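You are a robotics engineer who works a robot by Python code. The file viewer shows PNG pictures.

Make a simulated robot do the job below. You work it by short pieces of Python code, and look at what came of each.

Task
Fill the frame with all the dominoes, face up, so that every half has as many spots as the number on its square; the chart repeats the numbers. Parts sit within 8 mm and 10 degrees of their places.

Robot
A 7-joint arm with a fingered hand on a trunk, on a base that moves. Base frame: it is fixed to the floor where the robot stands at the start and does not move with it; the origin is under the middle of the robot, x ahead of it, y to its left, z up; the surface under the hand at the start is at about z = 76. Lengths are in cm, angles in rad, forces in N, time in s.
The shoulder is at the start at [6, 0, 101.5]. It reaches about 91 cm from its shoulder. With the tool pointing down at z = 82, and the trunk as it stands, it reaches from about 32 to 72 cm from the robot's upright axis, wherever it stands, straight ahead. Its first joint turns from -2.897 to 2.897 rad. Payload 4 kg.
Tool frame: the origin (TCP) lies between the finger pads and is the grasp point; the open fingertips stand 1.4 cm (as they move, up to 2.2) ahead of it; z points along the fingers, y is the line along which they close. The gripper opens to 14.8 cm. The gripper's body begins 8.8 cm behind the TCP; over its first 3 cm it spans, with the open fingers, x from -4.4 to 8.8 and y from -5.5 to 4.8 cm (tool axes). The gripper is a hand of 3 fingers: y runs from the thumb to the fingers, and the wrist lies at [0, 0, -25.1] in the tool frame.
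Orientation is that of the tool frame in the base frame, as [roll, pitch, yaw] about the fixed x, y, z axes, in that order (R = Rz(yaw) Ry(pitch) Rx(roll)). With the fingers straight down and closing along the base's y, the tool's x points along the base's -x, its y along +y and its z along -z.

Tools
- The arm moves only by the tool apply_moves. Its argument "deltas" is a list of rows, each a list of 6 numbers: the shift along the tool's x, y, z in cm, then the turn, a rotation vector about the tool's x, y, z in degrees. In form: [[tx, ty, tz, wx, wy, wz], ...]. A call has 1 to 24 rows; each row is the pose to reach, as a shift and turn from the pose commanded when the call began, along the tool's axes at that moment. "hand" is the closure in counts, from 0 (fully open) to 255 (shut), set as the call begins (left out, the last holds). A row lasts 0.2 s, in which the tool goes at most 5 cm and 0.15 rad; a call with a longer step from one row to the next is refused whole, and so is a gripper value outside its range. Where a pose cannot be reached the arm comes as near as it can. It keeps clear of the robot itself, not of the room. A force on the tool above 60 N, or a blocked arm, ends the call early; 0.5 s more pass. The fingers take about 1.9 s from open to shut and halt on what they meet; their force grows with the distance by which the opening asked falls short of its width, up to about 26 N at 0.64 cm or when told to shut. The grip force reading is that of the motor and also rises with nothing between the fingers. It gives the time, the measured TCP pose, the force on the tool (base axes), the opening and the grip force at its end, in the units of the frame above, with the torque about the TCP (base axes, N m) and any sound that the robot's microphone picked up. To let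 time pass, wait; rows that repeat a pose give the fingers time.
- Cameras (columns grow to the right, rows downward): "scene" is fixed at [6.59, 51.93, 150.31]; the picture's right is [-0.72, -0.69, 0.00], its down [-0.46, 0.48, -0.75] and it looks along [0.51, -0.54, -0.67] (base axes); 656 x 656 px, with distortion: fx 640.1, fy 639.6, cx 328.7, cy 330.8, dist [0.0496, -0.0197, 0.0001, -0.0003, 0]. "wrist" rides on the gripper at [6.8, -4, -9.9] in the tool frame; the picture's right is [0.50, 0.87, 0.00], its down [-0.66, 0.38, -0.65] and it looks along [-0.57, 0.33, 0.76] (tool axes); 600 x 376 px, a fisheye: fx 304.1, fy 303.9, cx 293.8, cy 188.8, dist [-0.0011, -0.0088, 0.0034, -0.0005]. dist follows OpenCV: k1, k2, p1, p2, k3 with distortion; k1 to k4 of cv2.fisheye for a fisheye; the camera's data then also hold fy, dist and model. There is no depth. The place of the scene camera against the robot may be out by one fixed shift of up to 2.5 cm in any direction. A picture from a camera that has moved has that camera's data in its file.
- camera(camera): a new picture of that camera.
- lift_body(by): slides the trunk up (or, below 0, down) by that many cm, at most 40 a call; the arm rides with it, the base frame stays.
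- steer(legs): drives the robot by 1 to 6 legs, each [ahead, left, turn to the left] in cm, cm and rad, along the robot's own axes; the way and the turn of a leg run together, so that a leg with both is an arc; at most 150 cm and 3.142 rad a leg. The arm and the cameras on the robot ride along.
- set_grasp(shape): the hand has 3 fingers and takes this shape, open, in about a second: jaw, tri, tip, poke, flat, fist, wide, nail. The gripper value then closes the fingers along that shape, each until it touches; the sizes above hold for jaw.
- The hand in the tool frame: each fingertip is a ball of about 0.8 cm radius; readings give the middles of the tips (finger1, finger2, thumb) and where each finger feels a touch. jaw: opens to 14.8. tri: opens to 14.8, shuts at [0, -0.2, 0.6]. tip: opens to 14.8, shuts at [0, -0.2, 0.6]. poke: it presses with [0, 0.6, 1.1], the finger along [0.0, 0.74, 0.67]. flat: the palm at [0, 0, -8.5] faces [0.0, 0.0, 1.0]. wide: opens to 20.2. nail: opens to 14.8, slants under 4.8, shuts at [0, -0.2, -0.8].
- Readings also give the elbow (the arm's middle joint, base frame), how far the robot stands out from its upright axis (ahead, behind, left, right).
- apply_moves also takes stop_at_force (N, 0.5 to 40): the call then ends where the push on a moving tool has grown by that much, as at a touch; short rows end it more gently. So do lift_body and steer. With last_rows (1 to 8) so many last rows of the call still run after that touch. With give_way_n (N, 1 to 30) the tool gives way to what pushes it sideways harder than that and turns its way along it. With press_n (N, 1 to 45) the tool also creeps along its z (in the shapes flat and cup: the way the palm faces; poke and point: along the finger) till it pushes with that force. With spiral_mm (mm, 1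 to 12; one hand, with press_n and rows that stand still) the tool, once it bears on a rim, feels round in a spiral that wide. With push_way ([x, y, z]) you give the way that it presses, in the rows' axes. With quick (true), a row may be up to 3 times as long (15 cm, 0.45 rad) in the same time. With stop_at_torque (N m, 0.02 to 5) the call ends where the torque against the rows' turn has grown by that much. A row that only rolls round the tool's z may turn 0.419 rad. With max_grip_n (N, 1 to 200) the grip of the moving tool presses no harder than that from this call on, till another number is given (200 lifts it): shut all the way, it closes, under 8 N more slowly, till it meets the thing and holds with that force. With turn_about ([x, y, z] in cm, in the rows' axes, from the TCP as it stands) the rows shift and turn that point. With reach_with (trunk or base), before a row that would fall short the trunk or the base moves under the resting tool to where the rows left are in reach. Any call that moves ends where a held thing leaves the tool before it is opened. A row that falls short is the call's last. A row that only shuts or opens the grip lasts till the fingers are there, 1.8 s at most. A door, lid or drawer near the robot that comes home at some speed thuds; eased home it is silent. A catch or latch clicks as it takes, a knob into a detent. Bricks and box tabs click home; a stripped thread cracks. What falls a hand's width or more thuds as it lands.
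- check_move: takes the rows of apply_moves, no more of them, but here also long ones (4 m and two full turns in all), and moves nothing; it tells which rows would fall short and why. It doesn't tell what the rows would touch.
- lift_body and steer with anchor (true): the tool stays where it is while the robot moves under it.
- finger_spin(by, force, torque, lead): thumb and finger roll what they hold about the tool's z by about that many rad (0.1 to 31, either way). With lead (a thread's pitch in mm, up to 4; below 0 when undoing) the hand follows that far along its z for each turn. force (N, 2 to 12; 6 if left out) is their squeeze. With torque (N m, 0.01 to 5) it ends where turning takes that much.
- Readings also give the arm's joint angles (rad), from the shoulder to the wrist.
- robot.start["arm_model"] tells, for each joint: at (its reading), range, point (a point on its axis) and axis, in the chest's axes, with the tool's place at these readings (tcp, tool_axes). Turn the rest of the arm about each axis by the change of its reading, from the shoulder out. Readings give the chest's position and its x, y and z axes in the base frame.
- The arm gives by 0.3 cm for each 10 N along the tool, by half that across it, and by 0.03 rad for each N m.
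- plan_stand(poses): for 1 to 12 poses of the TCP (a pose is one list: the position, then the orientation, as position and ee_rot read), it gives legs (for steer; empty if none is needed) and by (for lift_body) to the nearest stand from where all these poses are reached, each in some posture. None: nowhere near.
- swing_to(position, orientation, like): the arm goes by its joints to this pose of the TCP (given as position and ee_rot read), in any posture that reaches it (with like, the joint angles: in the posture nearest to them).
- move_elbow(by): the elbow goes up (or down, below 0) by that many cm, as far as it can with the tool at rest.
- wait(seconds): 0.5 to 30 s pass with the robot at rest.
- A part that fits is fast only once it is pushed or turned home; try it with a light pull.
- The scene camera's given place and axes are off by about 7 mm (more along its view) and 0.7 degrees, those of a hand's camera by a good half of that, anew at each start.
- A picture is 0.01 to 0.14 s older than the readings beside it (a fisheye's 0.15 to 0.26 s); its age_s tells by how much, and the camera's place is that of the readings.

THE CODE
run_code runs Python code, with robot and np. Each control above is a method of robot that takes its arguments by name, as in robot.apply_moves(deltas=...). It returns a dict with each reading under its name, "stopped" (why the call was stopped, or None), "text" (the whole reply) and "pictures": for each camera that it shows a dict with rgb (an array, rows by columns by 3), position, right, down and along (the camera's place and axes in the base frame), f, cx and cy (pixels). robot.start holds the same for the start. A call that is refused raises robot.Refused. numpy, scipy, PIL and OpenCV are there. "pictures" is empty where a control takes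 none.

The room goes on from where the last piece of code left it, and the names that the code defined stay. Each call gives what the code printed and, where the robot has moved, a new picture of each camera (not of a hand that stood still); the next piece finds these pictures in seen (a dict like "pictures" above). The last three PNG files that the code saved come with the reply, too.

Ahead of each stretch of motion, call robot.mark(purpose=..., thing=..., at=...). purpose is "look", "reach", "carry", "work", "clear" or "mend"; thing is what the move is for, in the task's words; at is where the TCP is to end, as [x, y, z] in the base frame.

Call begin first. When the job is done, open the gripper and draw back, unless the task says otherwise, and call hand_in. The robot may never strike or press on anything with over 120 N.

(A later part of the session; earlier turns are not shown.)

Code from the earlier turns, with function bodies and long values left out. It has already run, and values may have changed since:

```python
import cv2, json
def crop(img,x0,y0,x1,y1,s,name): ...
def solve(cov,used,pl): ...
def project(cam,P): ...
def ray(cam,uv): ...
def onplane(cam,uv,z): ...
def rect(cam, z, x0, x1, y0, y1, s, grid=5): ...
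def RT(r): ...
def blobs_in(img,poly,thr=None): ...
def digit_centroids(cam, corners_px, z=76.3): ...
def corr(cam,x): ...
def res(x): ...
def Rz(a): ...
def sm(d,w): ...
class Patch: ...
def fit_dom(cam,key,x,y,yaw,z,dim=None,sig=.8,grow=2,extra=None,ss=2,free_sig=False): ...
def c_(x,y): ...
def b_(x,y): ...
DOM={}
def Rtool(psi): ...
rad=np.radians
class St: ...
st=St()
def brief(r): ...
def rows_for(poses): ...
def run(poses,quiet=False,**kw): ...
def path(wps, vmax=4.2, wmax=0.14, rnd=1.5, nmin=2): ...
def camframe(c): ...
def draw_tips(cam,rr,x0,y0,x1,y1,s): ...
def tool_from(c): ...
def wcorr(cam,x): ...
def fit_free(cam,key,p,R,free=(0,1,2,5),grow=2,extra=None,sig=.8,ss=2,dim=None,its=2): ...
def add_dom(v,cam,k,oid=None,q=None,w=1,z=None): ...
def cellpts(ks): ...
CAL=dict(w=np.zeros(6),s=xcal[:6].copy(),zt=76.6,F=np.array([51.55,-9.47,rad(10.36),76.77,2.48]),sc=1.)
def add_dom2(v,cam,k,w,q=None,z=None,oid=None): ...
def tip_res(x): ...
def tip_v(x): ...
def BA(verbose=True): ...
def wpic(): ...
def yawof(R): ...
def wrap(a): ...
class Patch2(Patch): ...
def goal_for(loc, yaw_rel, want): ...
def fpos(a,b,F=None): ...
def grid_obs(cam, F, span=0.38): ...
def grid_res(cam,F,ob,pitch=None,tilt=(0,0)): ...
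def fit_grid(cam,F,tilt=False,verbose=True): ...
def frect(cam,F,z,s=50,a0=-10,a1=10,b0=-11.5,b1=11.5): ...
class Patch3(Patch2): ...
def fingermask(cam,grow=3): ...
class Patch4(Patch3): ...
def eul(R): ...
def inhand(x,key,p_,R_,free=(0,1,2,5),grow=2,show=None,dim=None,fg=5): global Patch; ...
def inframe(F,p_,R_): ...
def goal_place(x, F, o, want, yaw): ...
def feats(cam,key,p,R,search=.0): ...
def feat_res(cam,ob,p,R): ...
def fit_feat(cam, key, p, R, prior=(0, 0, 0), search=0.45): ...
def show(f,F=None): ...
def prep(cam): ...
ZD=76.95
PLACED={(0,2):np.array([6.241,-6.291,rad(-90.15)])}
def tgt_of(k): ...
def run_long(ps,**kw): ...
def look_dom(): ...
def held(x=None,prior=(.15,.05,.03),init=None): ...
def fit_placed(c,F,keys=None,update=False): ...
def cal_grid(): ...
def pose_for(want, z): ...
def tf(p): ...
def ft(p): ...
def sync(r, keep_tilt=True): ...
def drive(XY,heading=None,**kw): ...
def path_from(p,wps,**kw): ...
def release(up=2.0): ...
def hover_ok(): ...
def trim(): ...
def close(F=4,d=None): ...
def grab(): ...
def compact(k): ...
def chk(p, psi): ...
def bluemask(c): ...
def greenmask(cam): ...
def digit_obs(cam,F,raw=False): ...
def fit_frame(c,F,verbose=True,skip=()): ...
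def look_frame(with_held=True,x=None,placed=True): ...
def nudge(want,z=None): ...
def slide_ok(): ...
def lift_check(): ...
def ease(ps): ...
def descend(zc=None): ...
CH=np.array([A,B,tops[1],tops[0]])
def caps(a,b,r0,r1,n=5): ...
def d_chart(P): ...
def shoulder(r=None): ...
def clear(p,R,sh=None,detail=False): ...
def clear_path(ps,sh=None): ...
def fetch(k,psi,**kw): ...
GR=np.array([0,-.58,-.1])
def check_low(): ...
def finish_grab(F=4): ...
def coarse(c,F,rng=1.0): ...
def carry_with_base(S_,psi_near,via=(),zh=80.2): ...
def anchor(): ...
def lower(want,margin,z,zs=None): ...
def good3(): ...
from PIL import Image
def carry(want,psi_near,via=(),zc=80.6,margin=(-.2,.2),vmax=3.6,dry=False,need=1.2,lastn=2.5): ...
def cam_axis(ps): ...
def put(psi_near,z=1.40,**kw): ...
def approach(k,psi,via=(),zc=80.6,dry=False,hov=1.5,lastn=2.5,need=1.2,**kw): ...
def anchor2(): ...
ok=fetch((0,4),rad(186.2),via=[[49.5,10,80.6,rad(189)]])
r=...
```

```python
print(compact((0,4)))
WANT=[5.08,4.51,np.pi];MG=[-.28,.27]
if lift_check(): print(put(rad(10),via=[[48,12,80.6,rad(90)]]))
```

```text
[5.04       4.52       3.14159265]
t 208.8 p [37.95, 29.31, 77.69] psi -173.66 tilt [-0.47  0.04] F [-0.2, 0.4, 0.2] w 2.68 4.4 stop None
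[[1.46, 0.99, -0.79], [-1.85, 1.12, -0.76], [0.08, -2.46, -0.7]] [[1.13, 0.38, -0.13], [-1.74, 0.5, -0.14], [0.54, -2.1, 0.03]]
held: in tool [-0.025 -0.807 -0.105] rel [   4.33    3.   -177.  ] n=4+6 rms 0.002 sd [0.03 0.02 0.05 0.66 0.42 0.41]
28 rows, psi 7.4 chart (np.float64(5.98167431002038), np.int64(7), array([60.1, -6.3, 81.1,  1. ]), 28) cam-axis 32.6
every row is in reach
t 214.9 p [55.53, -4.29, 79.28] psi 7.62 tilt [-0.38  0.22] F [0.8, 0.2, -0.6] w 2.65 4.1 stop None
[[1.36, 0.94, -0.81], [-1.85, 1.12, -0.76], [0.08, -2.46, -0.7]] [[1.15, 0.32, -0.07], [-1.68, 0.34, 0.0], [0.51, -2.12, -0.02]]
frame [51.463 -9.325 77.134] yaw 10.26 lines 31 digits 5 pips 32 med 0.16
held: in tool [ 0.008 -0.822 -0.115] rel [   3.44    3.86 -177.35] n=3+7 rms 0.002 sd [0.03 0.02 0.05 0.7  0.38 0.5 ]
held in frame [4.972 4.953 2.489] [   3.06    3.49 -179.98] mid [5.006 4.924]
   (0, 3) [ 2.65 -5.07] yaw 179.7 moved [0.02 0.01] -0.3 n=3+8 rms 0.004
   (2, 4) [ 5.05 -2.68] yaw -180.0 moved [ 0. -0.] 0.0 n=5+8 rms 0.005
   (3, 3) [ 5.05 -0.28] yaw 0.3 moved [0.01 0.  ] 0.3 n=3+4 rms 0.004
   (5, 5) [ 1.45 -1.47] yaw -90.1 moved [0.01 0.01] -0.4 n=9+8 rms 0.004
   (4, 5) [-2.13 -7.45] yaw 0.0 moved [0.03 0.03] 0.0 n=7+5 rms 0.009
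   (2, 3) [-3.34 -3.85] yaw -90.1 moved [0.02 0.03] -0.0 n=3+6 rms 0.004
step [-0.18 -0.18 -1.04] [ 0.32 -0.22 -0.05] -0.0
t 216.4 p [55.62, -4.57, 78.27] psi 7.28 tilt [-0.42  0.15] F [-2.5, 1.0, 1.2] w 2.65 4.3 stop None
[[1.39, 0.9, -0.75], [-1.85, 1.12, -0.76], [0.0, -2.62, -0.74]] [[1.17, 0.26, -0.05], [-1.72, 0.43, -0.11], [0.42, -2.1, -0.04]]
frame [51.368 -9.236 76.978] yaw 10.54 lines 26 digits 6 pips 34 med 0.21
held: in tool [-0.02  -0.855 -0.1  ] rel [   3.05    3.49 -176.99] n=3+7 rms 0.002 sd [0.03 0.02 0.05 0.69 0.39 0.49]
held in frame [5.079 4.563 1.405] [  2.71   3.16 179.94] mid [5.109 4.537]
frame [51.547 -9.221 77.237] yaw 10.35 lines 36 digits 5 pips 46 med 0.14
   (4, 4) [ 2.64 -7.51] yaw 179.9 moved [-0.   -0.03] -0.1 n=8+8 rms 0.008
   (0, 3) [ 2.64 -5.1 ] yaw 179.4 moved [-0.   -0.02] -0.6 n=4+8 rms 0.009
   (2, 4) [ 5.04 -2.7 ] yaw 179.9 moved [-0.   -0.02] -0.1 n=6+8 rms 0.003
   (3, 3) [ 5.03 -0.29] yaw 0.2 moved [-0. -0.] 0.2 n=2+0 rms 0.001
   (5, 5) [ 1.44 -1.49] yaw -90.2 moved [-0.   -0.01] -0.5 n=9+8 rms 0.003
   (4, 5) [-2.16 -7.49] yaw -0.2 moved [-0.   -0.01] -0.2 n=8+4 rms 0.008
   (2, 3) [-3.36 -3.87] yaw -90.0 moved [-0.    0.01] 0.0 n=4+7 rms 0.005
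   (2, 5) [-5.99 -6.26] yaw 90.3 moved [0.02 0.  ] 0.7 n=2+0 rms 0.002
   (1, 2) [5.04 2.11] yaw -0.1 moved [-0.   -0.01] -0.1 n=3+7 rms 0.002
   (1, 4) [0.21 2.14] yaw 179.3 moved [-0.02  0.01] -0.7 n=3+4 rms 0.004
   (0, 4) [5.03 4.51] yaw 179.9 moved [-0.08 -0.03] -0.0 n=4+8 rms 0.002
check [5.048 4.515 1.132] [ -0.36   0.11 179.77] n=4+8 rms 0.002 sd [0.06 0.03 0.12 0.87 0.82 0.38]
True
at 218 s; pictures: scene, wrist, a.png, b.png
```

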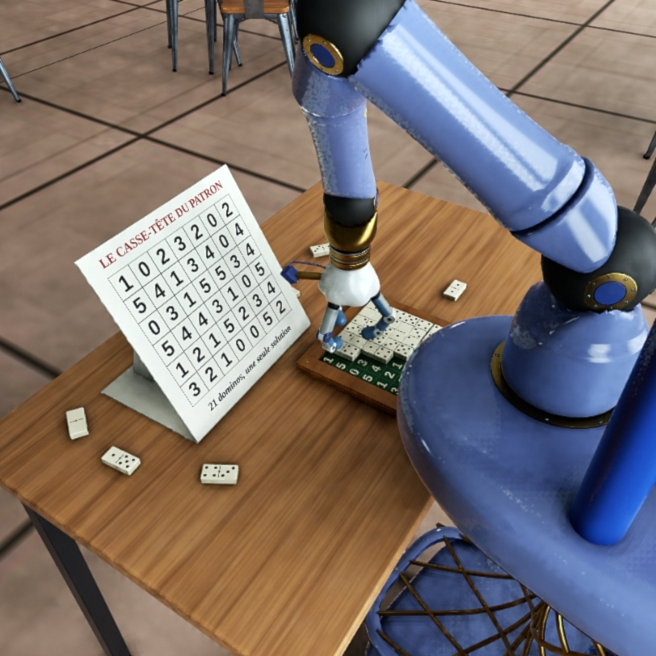

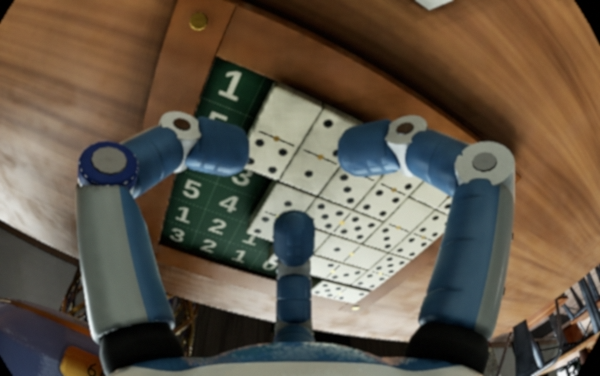

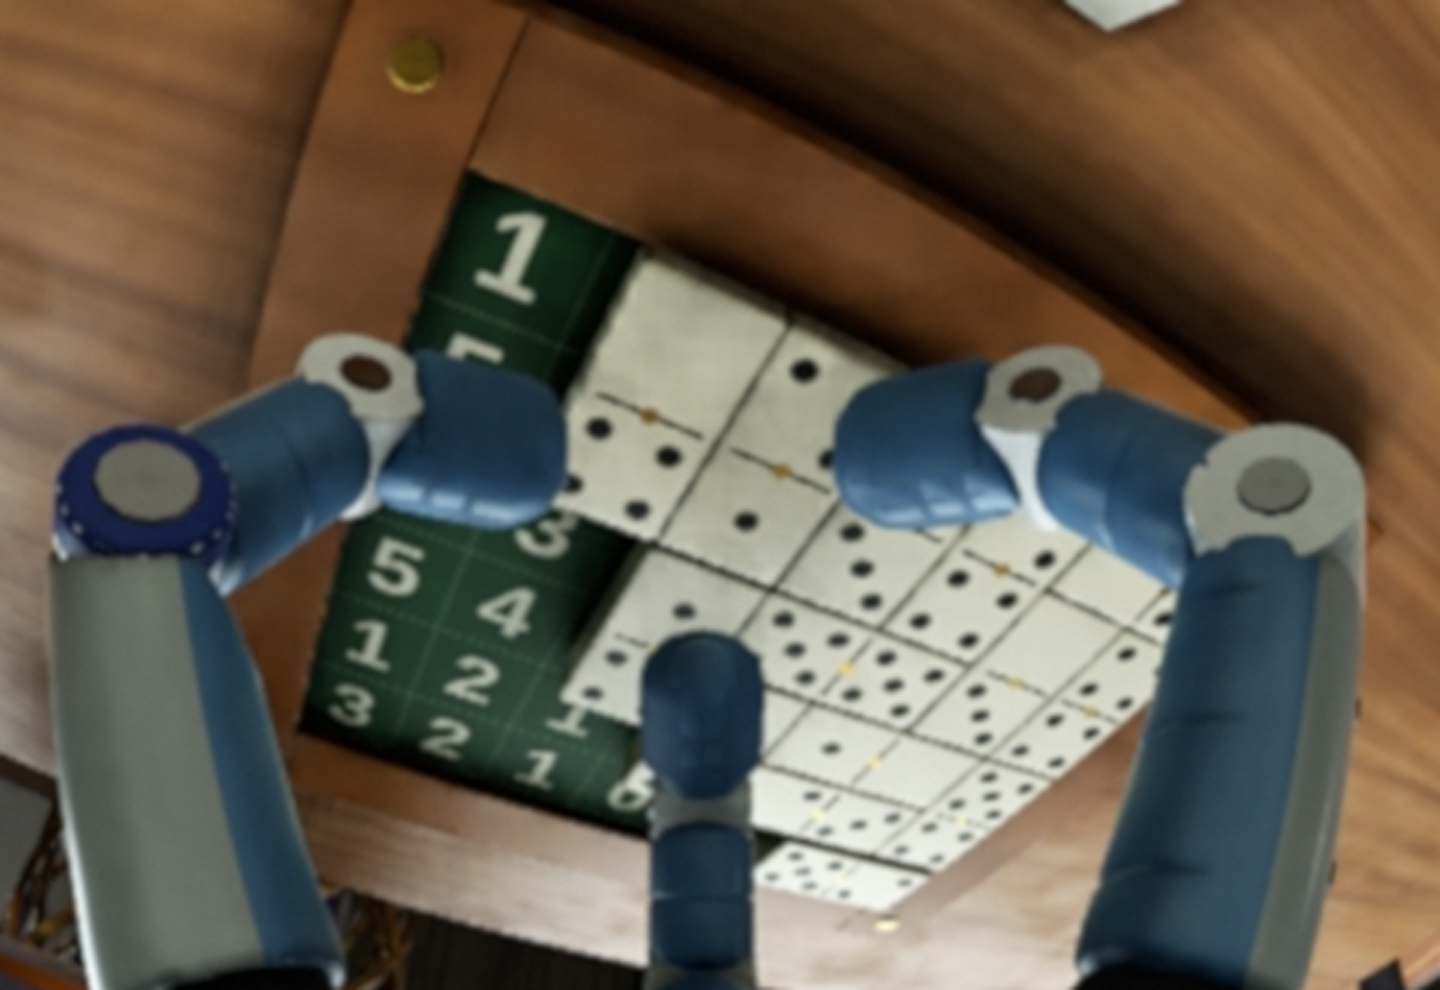

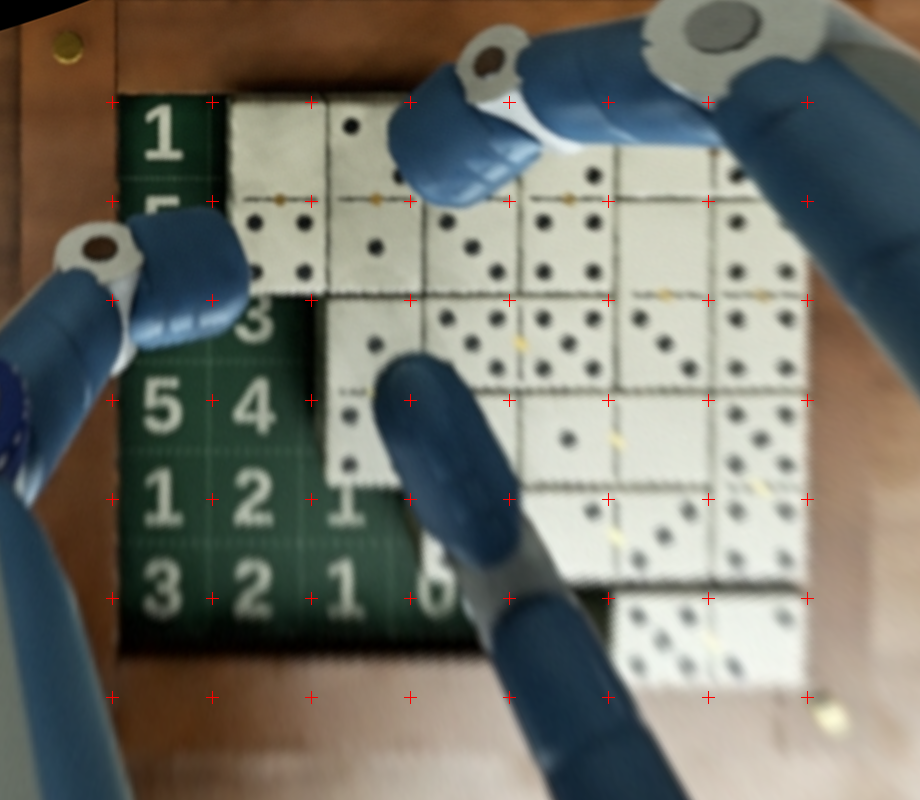

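```python
anchor2()
ok=fetch((3,4),rad(41.5));print(ok,good3() if ok is not None else None)
```

```text
12 rows, chart clearance (np.float64(2.2992503371279405), np.int64(7), array([57.5, 25.5, 80.1,  1. ]), 10) cam-axis 45.8
every row is in reach
t 221.0 p [52.53, 24.79, 78.25] psi 41.42 tilt [-0.51  0.06] F [-0.1, -0.6, -0.8] w 4.12 0.1 stop None
feat [52.057 25.183 76.871] [ 0.   -0.   41.29] n=8+8 rms 0.002 sd [0.01 0.02 0.03 0.   0.   0.12]
edge [52.058 25.195 76.888] [ 0.   -0.   41.41] 11.8
in tool [-0.16  -0.702  1.481] rel yaw -0.2 cam tool-cmd [0.06 0.14 0.  ] z cmd of top 76.87
step [-0.2  -0.02 -1.6 ] -0.2
low: in tool [ 0.056 -0.536 -0.116] edge [ 0.061 -0.545 -0.124] rel -0.0 cmd z 76.75
t 223.2 p [52.31, 24.65, 76.71] psi 41.42 tilt [-0.42  0.13] F [-0.4, -1.0, 0.8] w 3.0 3.4 stop None
[[1.65, 1.04, -0.81], [-1.89, 1.22, -0.8], [-0.01, -2.44, -0.8]] [[1.51, 0.41, -0.16], [-1.67, 0.46, -0.16], [-0.01, -2.06, -0.3]]
closed [ 0.074 -0.711 -0.153] [-0.39 -0.22  1.79]
True True
at 223 s; pictures: scene, wrist, a.png
```

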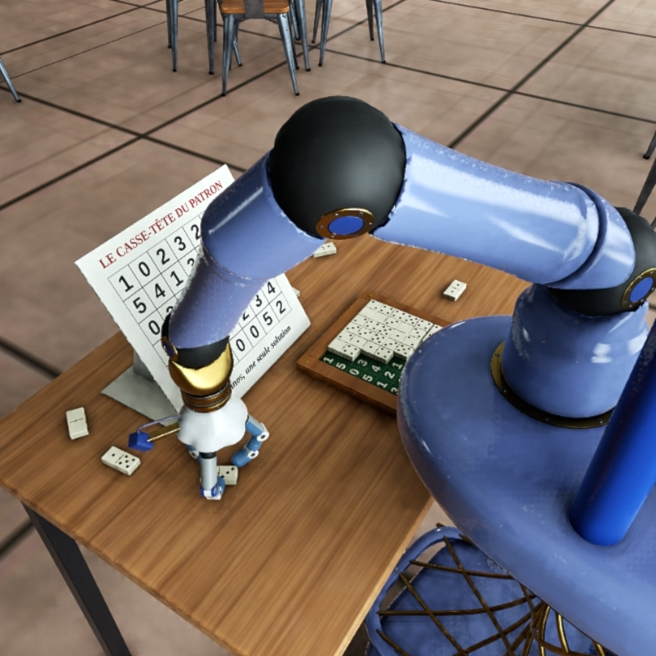

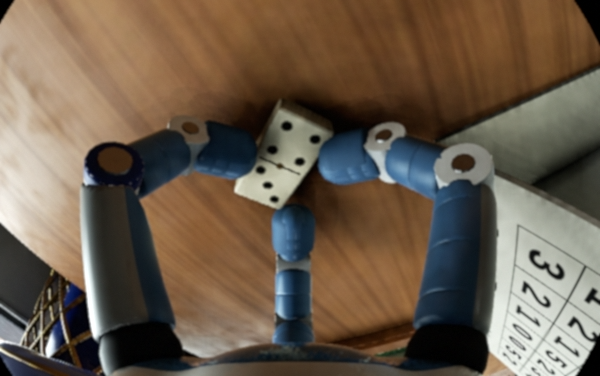

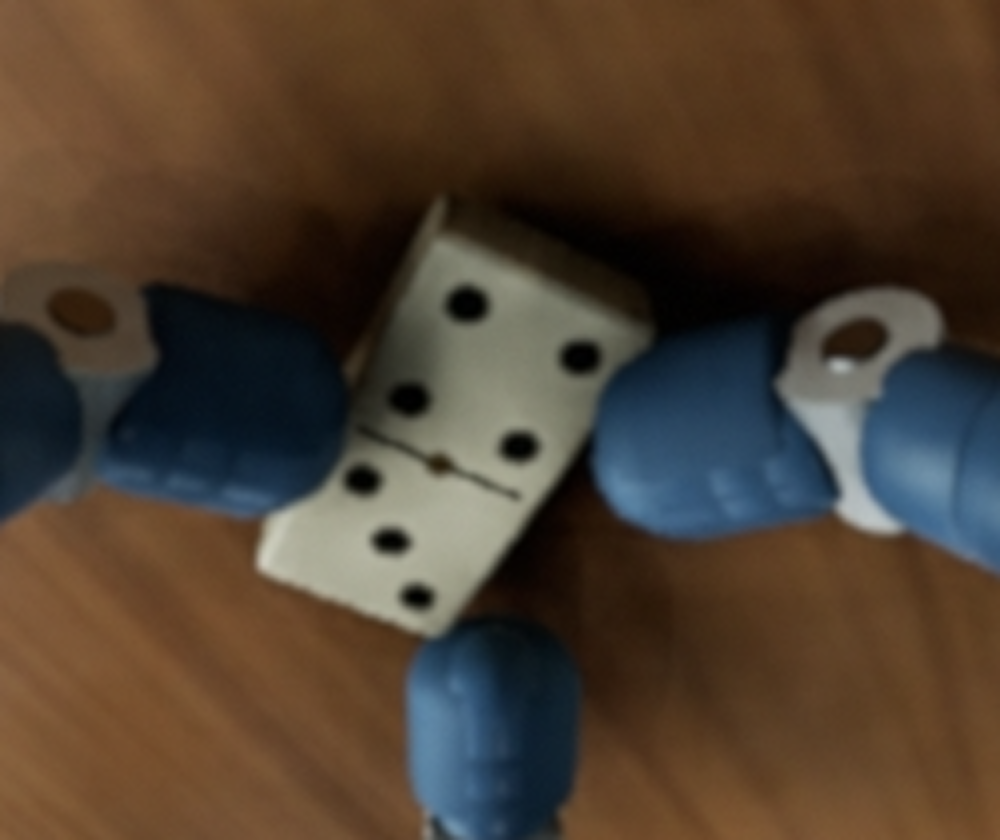

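```python
print(compact((3,4)))
WANT=[.28,4.49,np.pi];MG=[-.28,.27]
print(put(rad(190),via=[[51,12,80.6,rad(115)]]))
```

```text
[0.24       4.52       3.14159265]
25 rows, psi 188.6 chart (np.float64(1.8273594608773343), np.int64(7), array([57.2, 25.6, 78.4,  1. ]), 1) cam-axis 27.4
every row is in reach
t 228.9 p [50.61, -3.46, 79.37] psi -171.60 tilt [-0.21 -0.12] F [0.7, -0.3, -0.8] w 2.73 4.0 stop None
[[1.51, 1.12, -0.92], [-1.58, 1.11, -0.93], [0.02, -2.39, -0.77]] [[1.22, 0.53, -0.12], [-1.38, 0.47, -0.22], [0.18, -1.98, -0.04]]
frame [51.554 -9.146 76.951] yaw 10.46 lines 63 digits 3 pips 42 med 0.16
held: in tool [ 0.065 -0.721 -0.116] rel [-3.92 -0.93 -0.31] n=7+7 rms 0.003 sd [0.02 0.02 0.04 0.52 0.33 0.16]
held in frame [0.083 4.755 2.542] [ -3.81  -1.24 177.73] mid [0.073 4.792]
   (0, 2) [ 6.24 -6.28] yaw -90.0 moved [-0.  0.] -0.0 n=3+8 rms 0.003
   (4, 4) [ 2.65 -7.48] yaw -180.0 moved [ 0.01 -0.  ] 0.0 n=9+8 rms 0.002
   (0, 3) [ 2.64 -5.08] yaw 180.0 moved [ 0. -0.] -0.0 n=4+8 rms 0.002
   (5, 5) [ 1.44 -1.48] yaw -90.0 moved [ 0. -0.] 0.2 n=7+8 rms 0.002
   (4, 5) [-2.15 -7.48] yaw 0.1 moved [ 0.01 -0.  ] 0.1 n=6+8 rms 0.001
   (0, 1) [-0.96 -3.88] yaw 90.1 moved [ 0. -0.] 0.1 n=2+8 rms 0.001
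   (3, 5) [-2.17 -0.28] yaw 180.0 moved [-0.01  0.  ] -0.0 n=9+8 rms 0.001
   (1, 2) [5.02 2.11] yaw -0.2 moved [-0.02 -0.01] -0.2 n=4+8 rms 0.003
   (1, 4) [0.2  2.14] yaw 179.4 moved [-0.03  0.02] -0.6 n=3+0 rms 0.002
   (0, 4) [5.01 4.51] yaw 180.0 moved [-0.03 -0.01] -0.0 n=3+8 rms 0.003
step [-0.09 -0.05 -1.09] [ 0.32 -0.21 -0.05] 2.3
t 230.4 p [50.76, -3.91, 78.37] psi -169.14 tilt [-0.67  0.14] F [-0.9, 1.9, 0.7] w 2.79 3.9 stop None
[[1.51, 1.12, -0.92], [-1.66, 1.06, -0.86], [0.02, -2.39, -0.77]] [[1.3, 0.5, -0.16], [-1.51, 0.43, -0.24], [0.03, -2.03, -0.06]]
frame [51.633 -9.16  77.005] yaw 10.36 lines 55 digits 2 pips 37 med 0.15
held: in tool [ 0.066 -0.708 -0.122] rel [-3.84 -1.52 -0.38] n=7+7 rms 0.003 sd [0.02 0.02 0.04 0.51 0.34 0.15]
held in frame [0.222 4.474 1.429] [  -4.09   -2.14 -179.86] mid [0.202 4.513]
frame [51.637 -9.052 77.216] yaw 10.36 lines 63 digits 3 pips 39 med 0.19
   (0, 2) [ 6.24 -6.28] yaw -90.1 moved [-0.  0.] -0.1 n=3+8 rms 0.003
   (4, 4) [ 2.65 -7.49] yaw -180.0 moved [ 0.01 -0.01] 0.0 n=9+8 rms 0.002
   (0, 3) [ 2.65 -5.09] yaw -180.0 moved [ 0.01 -0.01] 0.0 n=4+8 rms 0.002
   (5, 5) [ 1.45 -1.49] yaw -90.0 moved [ 0.01 -0.  ] 0.2 n=7+8 rms 0.001
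   (0, 1) [-0.95 -3.89] yaw 90.2 moved [ 0.01 -0.01] 0.2 n=2+8 rms 0.001
   (3, 5) [-2.16 -0.28] yaw 179.9 moved [-0. -0.] -0.1 n=8+8 rms 0.002
   (1, 2) [5.03 2.1 ] yaw 0.2 moved [-0.01 -0.02] 0.2 n=3+8 rms 0.002
   (1, 4) [0.23 2.12] yaw -180.0 moved [-0.01 -0.01] 0.0 n=5+8 rms 0.001
   (0, 4) [5.04 4.51] yaw 179.8 moved [ 0.   -0.01] -0.2 n=5+8 rms 0.003
   (3, 4) [0.21 4.52] yaw 179.7 moved [0.   0.01] -0.4 n=8+8 rms 0.002
check [0.188 4.512 1.136] [ -0.27  -0.45 179.84] n=8+8 rms 0.002 sd [0.02 0.02 0.05 0.53 0.46 0.16]
True
at 232 s; pictures: scene, wrist, a.png, b.png
```

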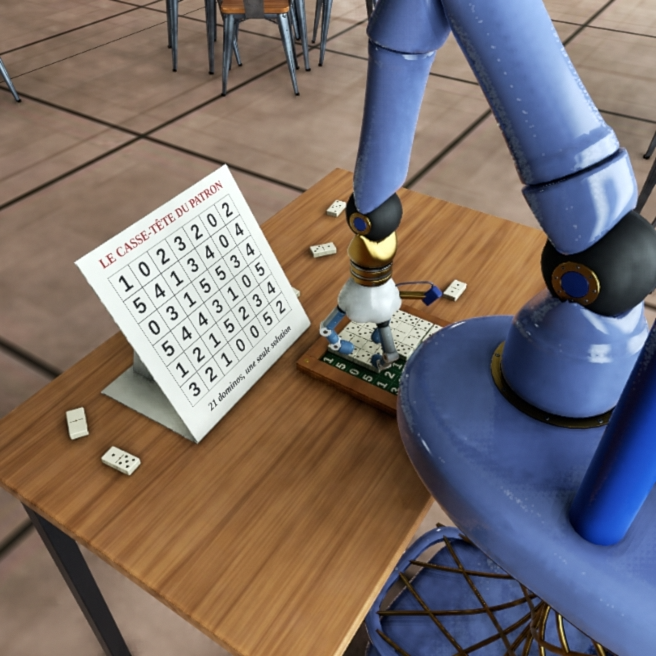

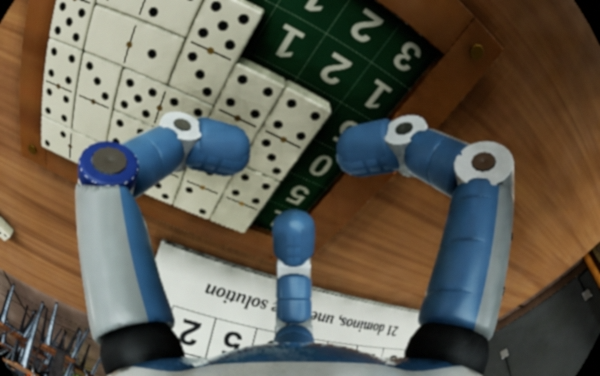

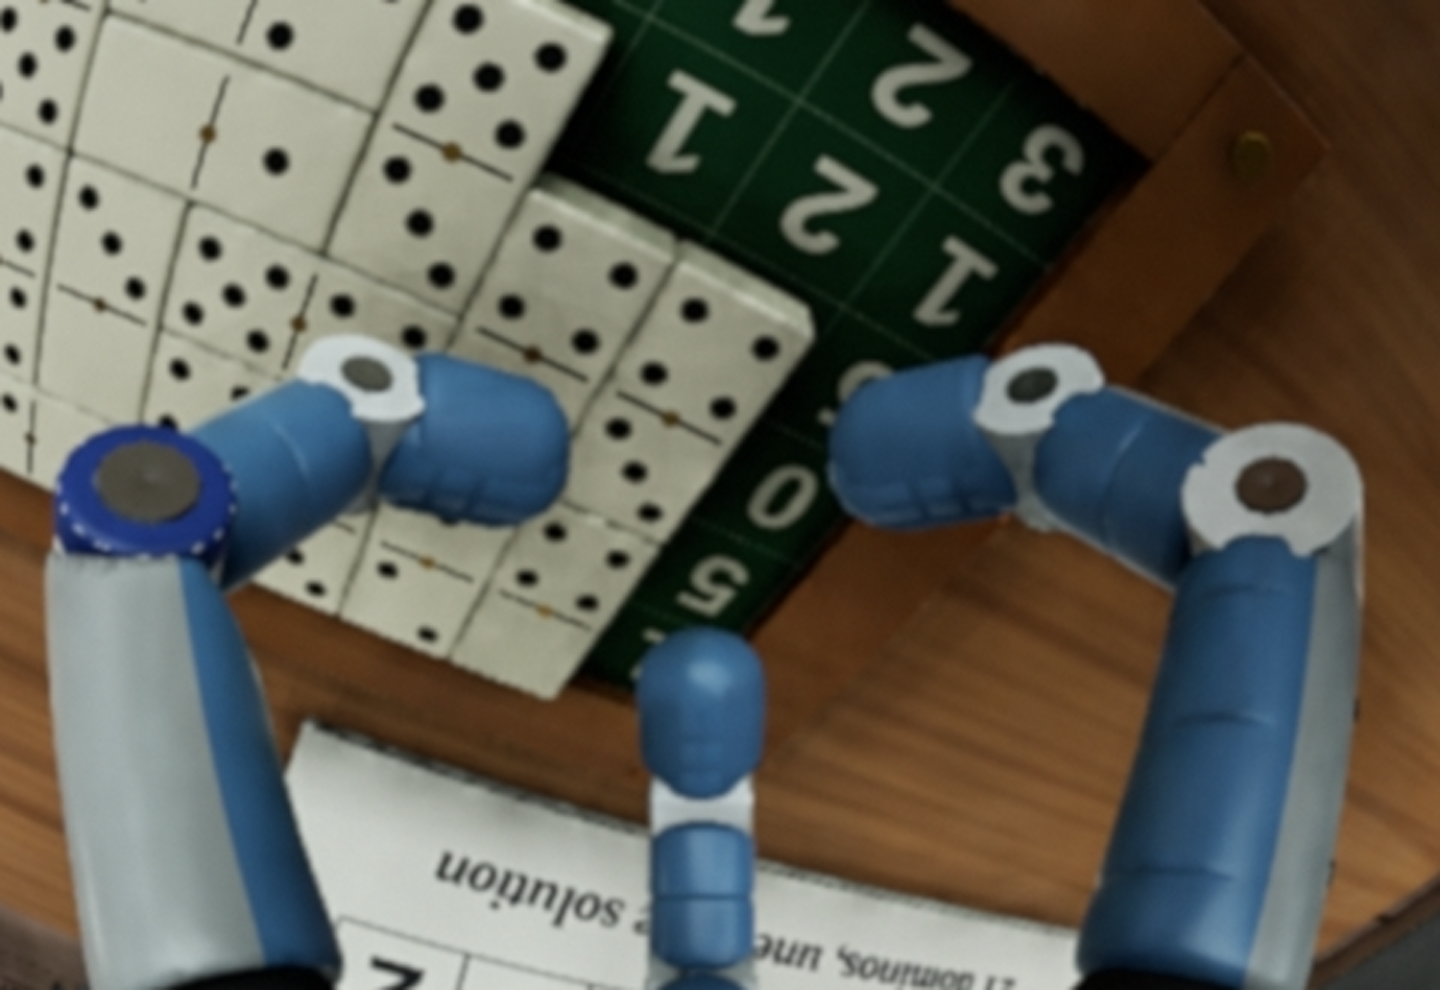

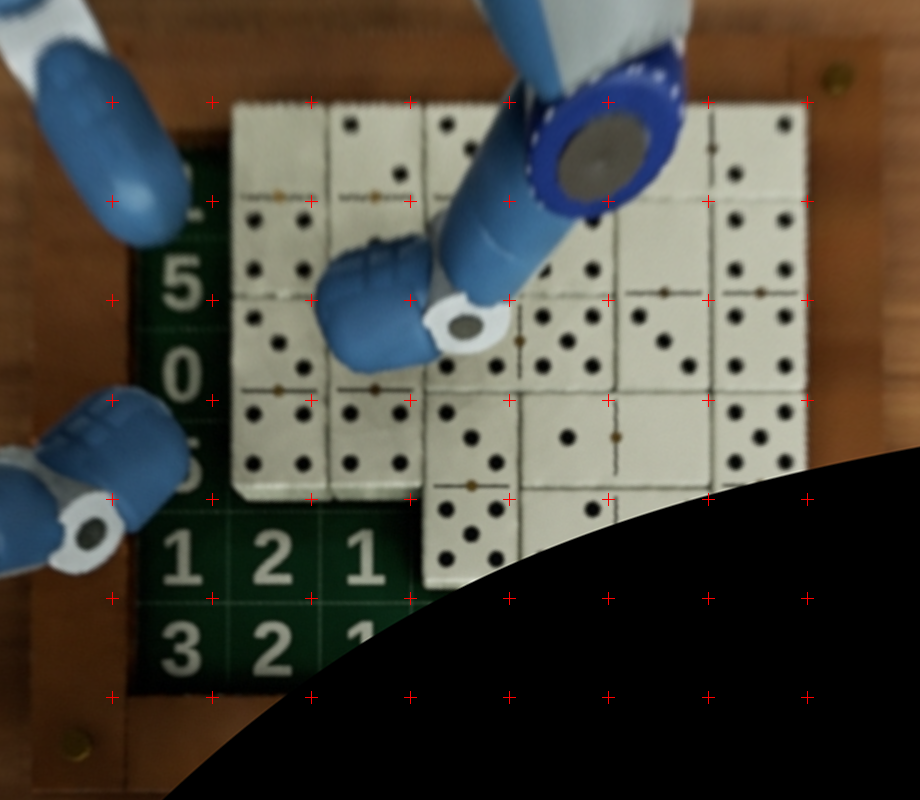

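```python
anchor2()
for via in ([[50.5,27,80.6,rad(194)],[56,34,80.4,rad(195.7)]],[[50,28,80.6,rad(194)],[55.5,34.5,80.0,rad(195.7)]]):
    approach((1,5),rad(195.7),via=via,zc=79.4,dry=True)
```

```text
16 rows, chart clearance (np.float64(1.244860343035645), np.int64(28), array([63.6, 27.6, 83.5,  1.2]), 13) cam-axis 28.7
every row is in reach
16 rows, chart clearance (np.float64(1.3602209616820915), np.int64(28), array([63.5, 27.7, 83.5,  1.2]), 13) cam-axis 28.6
every row is in reach
at 232 s; pictures: scene, wrist
```

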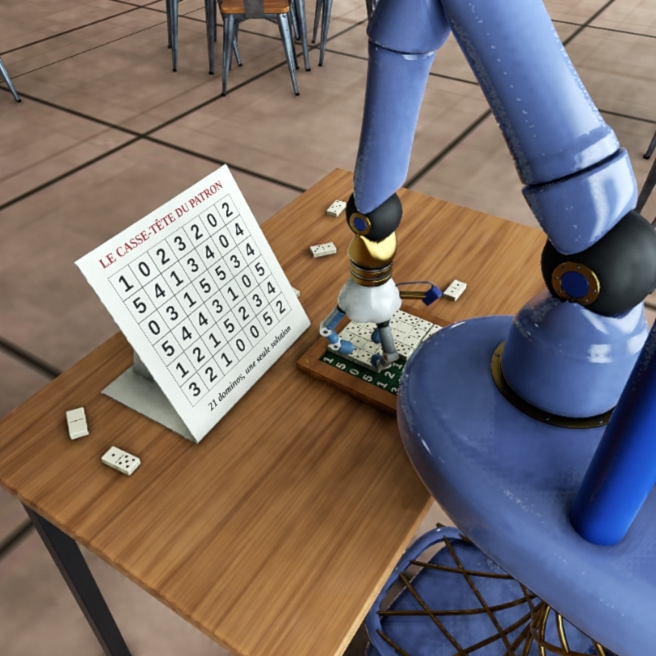

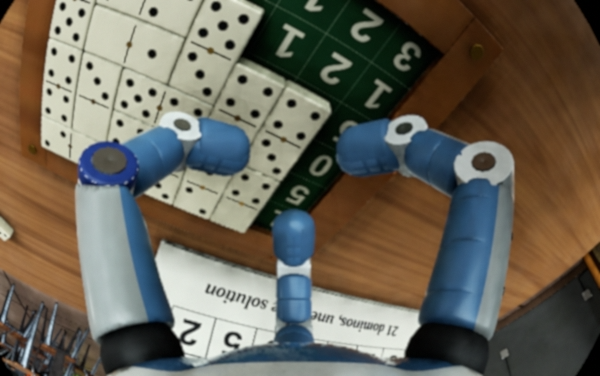

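```python
ok=fetch((1,5),rad(195.7),via=[[50,28,80.6,rad(194)],[55.5,35,80.2,rad(195.7)],[61,35.6,79.6,rad(195.7)]],zc=79.0,need=1.6);print(ok,good3() if ok is not None else None)
```

```text
16 rows, chart clearance (np.float64(1.8041404366335796), np.int64(28), array([65.1, 27.7, 83.1,  1.2]), 14) cam-axis 28.6
every row is in reach
t 235.8 p [63.69, 33.65, 78.04] psi -164.38 tilt [-0.68  0.08] F [0.4, 0.3, -0.4] w 4.08 0.0 stop None
feat [64.042 33.07  76.903] [   0.     -0.   -164.43] n=7+8 rms 0.002 sd [0.01 0.01 0.03 0.   0.   0.16]
edge [64.037 33.071 76.913] [   0.     -0.   -164.29] 9.7
in tool [-0.1   -0.508  1.252] rel yaw 0.1 cam tool-cmd [ 0.07  0.01 -0.19] z cmd of top 77.10
step [ 0.08  0.1  -1.37] 0.1
low: in tool [ 0.076 -0.52   0.049] edge [ 0.081 -0.516  0.038] rel -0.1 cmd z 76.98
t 238.6 p [63.9, 33.77, 76.86] psi -164.38 tilt [-0.57  0.11] F [0.3, -1.0, 1.8] w 2.8 4.2 stop None
[[1.66, 1.08, -0.94], [-1.58, 1.11, -0.86], [-0.01, -2.55, -0.85]] [[1.37, 0.37, -0.16], [-1.3, 0.42, -0.09], [-0.2, -1.97, -0.25]]
closed [ 0.031 -0.754 -0.124] [ 0.17  0.41 -1.49]
True True
at 239 s; pictures: scene, wrist, a.png
```

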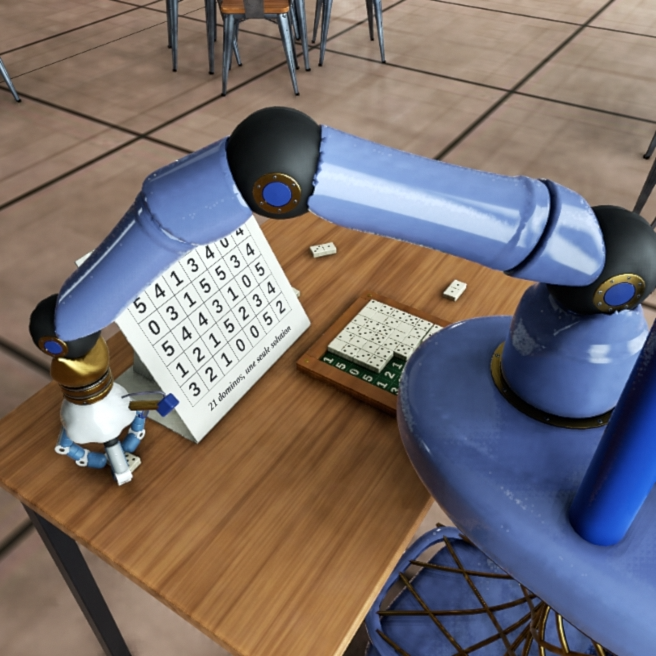

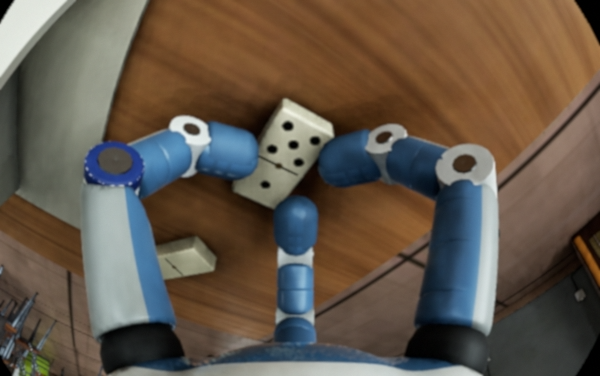

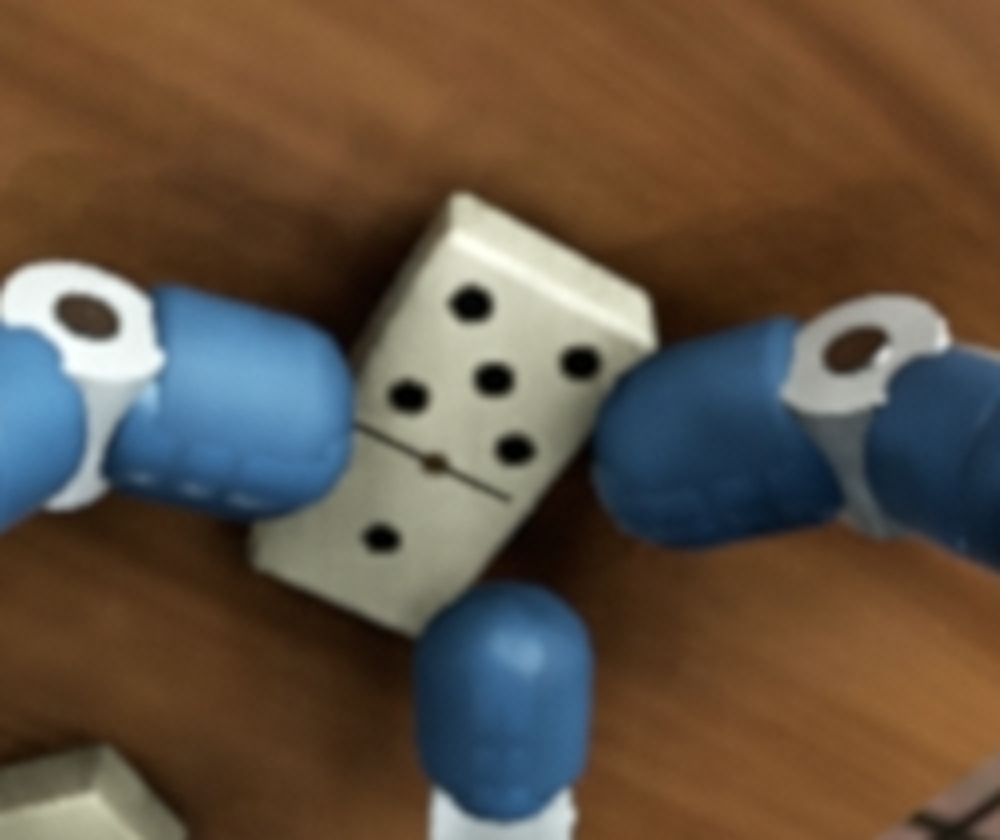

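```python
W13=wpic()
print(tgt_of((1,5)))
WANT=[5.08,7.2,np.pi];MG=[-.28,.02]
print(put(rad(190),via=[[63.6,34.3,78.5,rad(195.6)],[60.5,35.6,79.6,rad(195.6)],[55.5,35,80.3,rad(195)],[50.5,28,80.6,rad(194)]],need=1.5))
```

```text
[4.96       7.44       3.14159265]
19 rows, psi 191.9 chart (np.float64(2.22881902951866), np.int64(28), array([65.3, 27.8, 82.4,  1.2]), 3) cam-axis 32.4
every row is in reach
t 242.6 p [54.88, -0.31, 79.31] psi -168.16 tilt [-0.23  0.28] F [-0.4, 0.6, 0.0] w 2.7 4.1 stop None
[[1.66, 1.04, -0.84], [-1.63, 0.99, -0.94], [-0.01, -2.55, -0.85]] [[1.37, 0.35, -0.11], [-1.36, 0.46, -0.23], [-0.11, -1.96, -0.01]]
frame [51.507 -9.11  77.101] yaw 10.30 lines 15 digits 2 pips 24 med 0.15
held: in tool [ 0.068 -0.794 -0.133] rel [-2.01  0.59 -1.07] n=7+7 rms 0.002 sd [0.02 0.02 0.04 0.6  0.4  0.21]
held in frame [4.809 7.145 2.475] [  -2.22    0.17 -179.51] mid [4.81  7.167]
   (0, 2) [ 6.24 -6.27] yaw -89.9 moved [0.   0.01] 0.1 n=3+8 rms 0.002
   (2, 4) [ 5.04 -2.68] yaw -180.0 moved [ 0. -0.] 0.0 n=7+8 rms 0.002
   (3, 3) [ 5.04 -0.29] yaw 0.0 moved [ 0.   -0.01] 0.0 n=7+8 rms 0.002
   (1, 2) [5.04 2.11] yaw 0.1 moved [ 0. -0.] 0.1 n=3+8 rms 0.002
   (0, 4) [5.05 4.51] yaw 179.9 moved [ 0.01 -0.01] -0.1 n=3+1 rms 0.002
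   (3, 4) [0.21 4.52] yaw 179.8 moved [-0.02 -0.  ] -0.2 n=6+8 rms 0.001
step [-0.01  0.05 -1.03] [ 0.28  0.03 -0.05] -0.5
t 244.2 p [55.31, -0.13, 78.4] psi -168.62 tilt [-0.33  0.2 ] F [-1.8, 0.1, 0.1] w 2.75 4.2 stop None
[[1.66, 1.04, -0.84], [-1.46, 0.99, -0.9], [-0.01, -2.55, -0.85]] [[1.39, 0.44, -0.1], [-1.22, 0.4, -0.17], [-0.01, -2.02, -0.14]]
frame [51.575 -8.865 77.073] yaw 10.46 lines 10 digits 2 pips 21 med 0.18
held: in tool [ 0.133 -0.795 -0.108] rel [-2.37 -0.82 -1.01] n=7+7 rms 0.002 sd [0.02 0.02 0.04 0.57 0.38 0.2 ]
held in frame [5.032 7.176 1.446] [ -2.66  -1.21 179.87] mid [5.021 7.201]
frame [51.639 -8.906 77.086] yaw 10.53 lines 9 digits 1 pips 25 med 0.16
   (0, 2) [ 6.24 -6.26] yaw -89.9 moved [-0.    0.02] 0.1 n=3+8 rms 0.002
   (2, 4) [ 5.05 -2.68] yaw -180.0 moved [0.01 0.  ] 0.0 n=7+8 rms 0.002
   (3, 3) [ 5.05 -0.28] yaw 0.0 moved [ 0.01 -0.  ] 0.0 n=7+8 rms 0.002
   (1, 2) [5.04 2.1 ] yaw -0.7 moved [ 0.01 -0.02] -0.7 n=4+8 rms 0.011
   (0, 4) [5.05 4.51] yaw 180.0 moved [ 0.01 -0.  ] -0.0 n=5+8 rms 0.002
   (3, 4) [0.22 4.52] yaw 179.8 moved [-0.02  0.  ] -0.2 n=5+8 rms 0.001
   (1, 5) [5.   7.17] yaw -178.9 moved [-0.02 -0.04] 1.2 n=7+8 rms 0.003
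check [4.996 7.166 1.1  ] [   0.05   -0.35 -178.84] n=7+8 rms 0.002 sd [0.03 0.02 0.06 0.7  0.6  0.22]
True
at 246 s; pictures: scene, wrist, a.png, b.png
```

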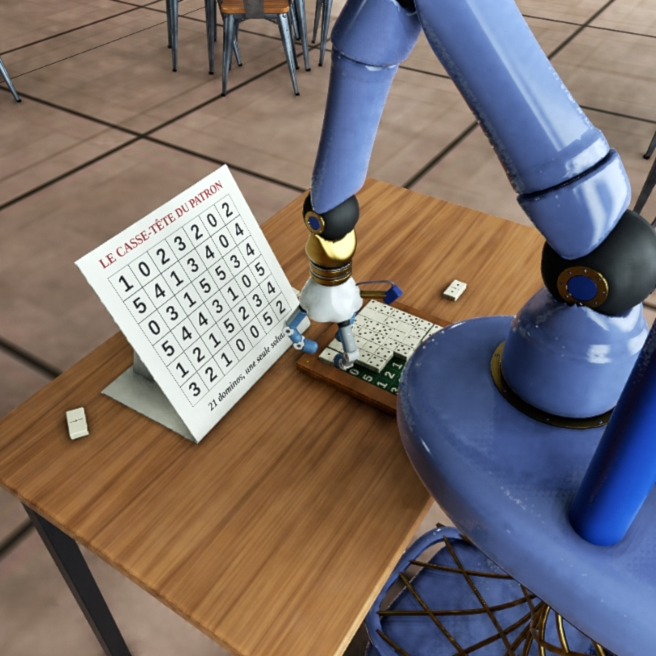

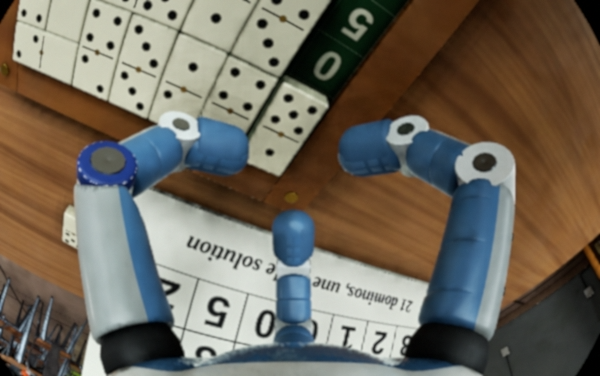

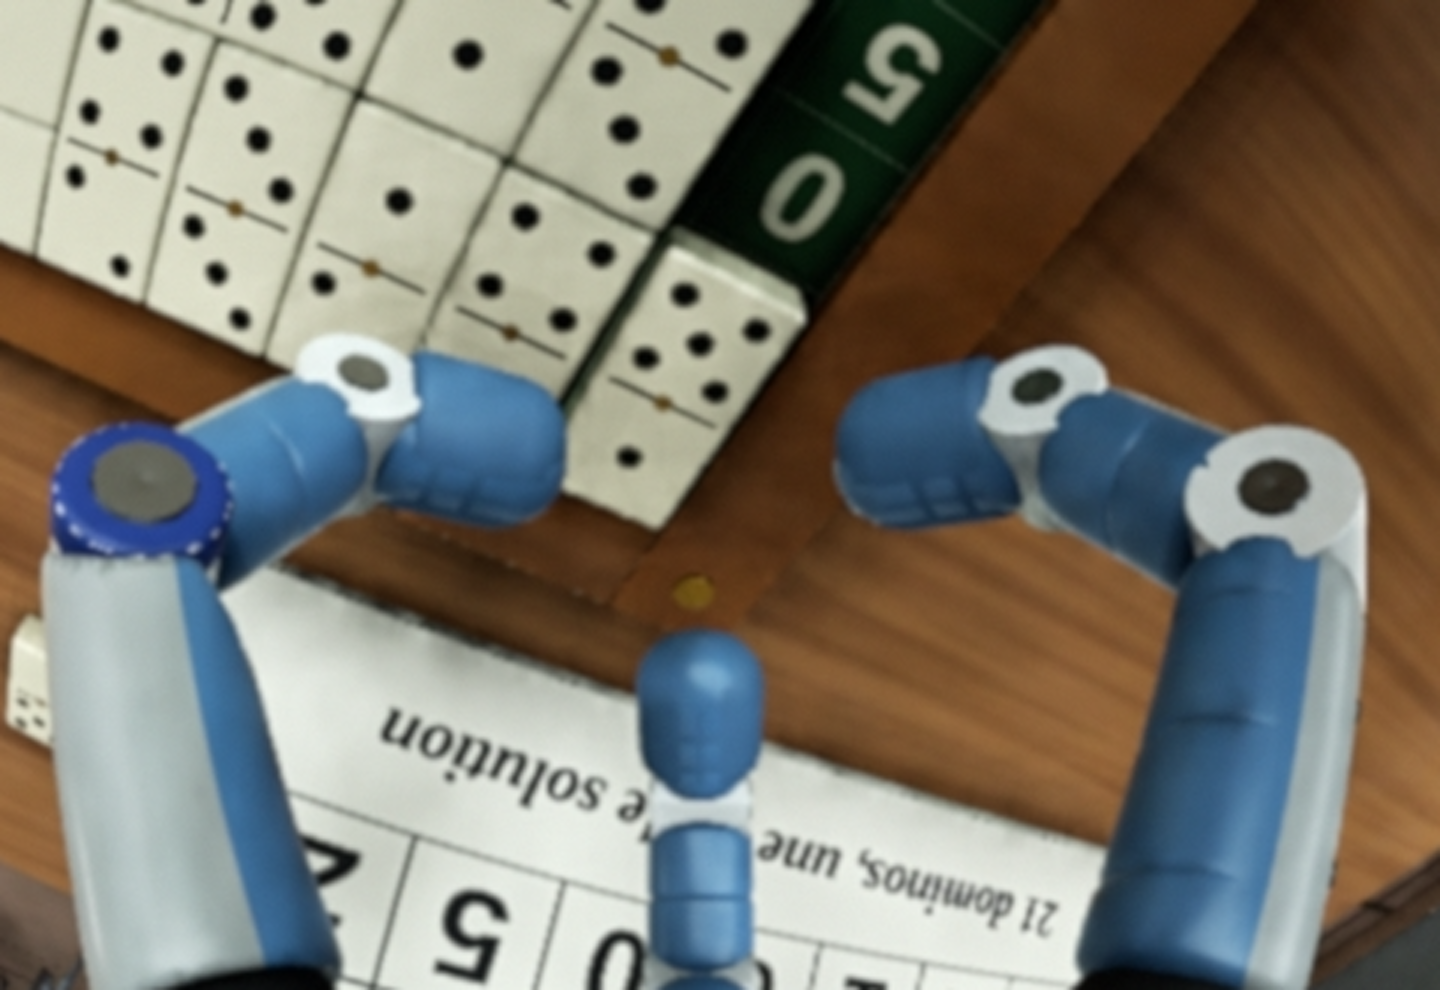

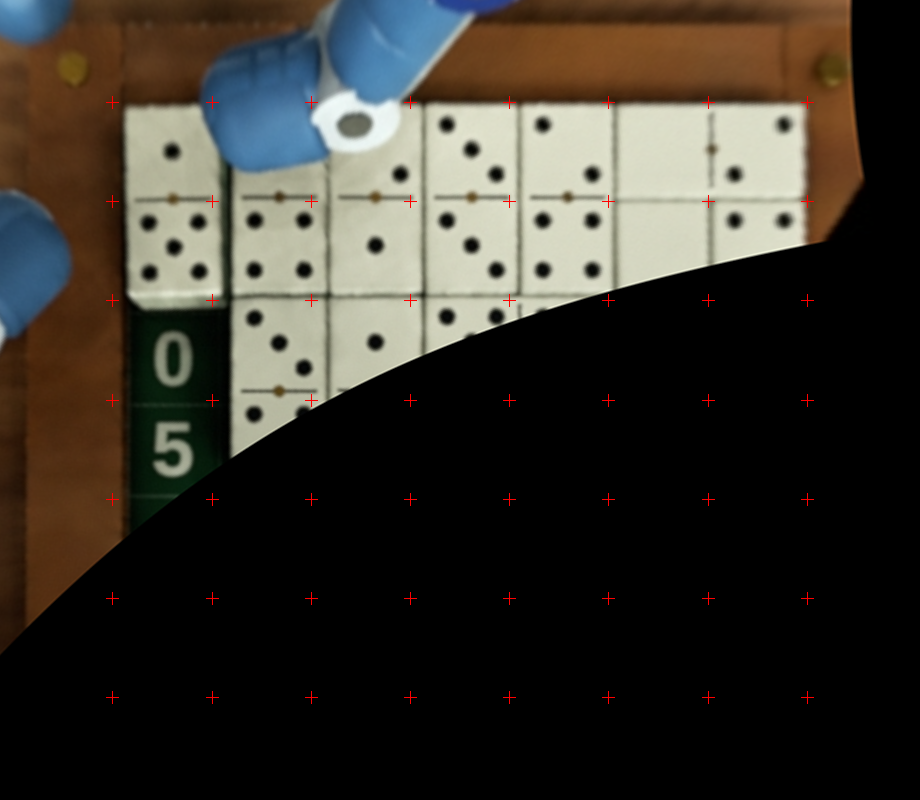

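```python
anchor2()
for ps_ in (156.3,):
    via=[[51,26,80.6,rad(175)],[57,35,80.8,rad(162)],[69,37,81,rad(ps_)]]
    approach((0,0),rad(ps_),via=via,zc=80.2,dry=True)
t=np.r_[DOM[(0,0)][:2],ZD]-Rtool(rad(156.3))@GR;print(t)
ps=[(np.array([51,26,80.6]),Rtool(rad(175))),(np.array([69,37,81]),Rtool(rad(156.3))),(t+[0,0,1.5],Rtool(rad(156.3))),(t-[0,0,.2],Rtool(rad(156.3)))]
print(robot.check_move(deltas=[[float(v) for v in x] for x in rows_for(ps)])['text'])
c=wcorr(W13,CAL['w']);im=W13['rgb'].copy()
L_=np.linspace(CH[0],CH[3],60);uv=project(c,L_)
im=cv2.resize(im,None,fx=2,fy=2,interpolation=cv2.INTER_CUBIC)
for u in uv: cv2.circle(im,(int(u[0]*2+.5),int(u[1]*2+.5)),2,(255,0,0),-1)
q=DOM[(0,0)]
for a,b in[(2.4,1.2),(2.4,-1.2),(-2.4,1.2),(-2.4,-1.2),(0,0)]:
    u=project(c,np.r_[q[:2],ZD]+Rz(q[2])@[a,b,0]);cv2.circle(im,(int(u[0]*2+.5),int(u[1]*2+.5)),2,(0,255,0),-1)
Image.fromarray(im).save('a.png')
```

```text
18 rows, chart clearance (np.float64(1.852937361422097), np.int64(48), array([ 70. ,  30.7, 105. ,   3.7]), 18) cam-axis 32.3
every row is in reach
[74.54155015 34.07570058 76.85      ]
every row is in reach
fingertips at the last pose, as now bent (base frame): [[72.9, 36.6, 77.3], [77.4, 34.5, 77.3], [73.4, 31.5, 77.3]]
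at 246 s; pictures: scene, wrist, a.png
```

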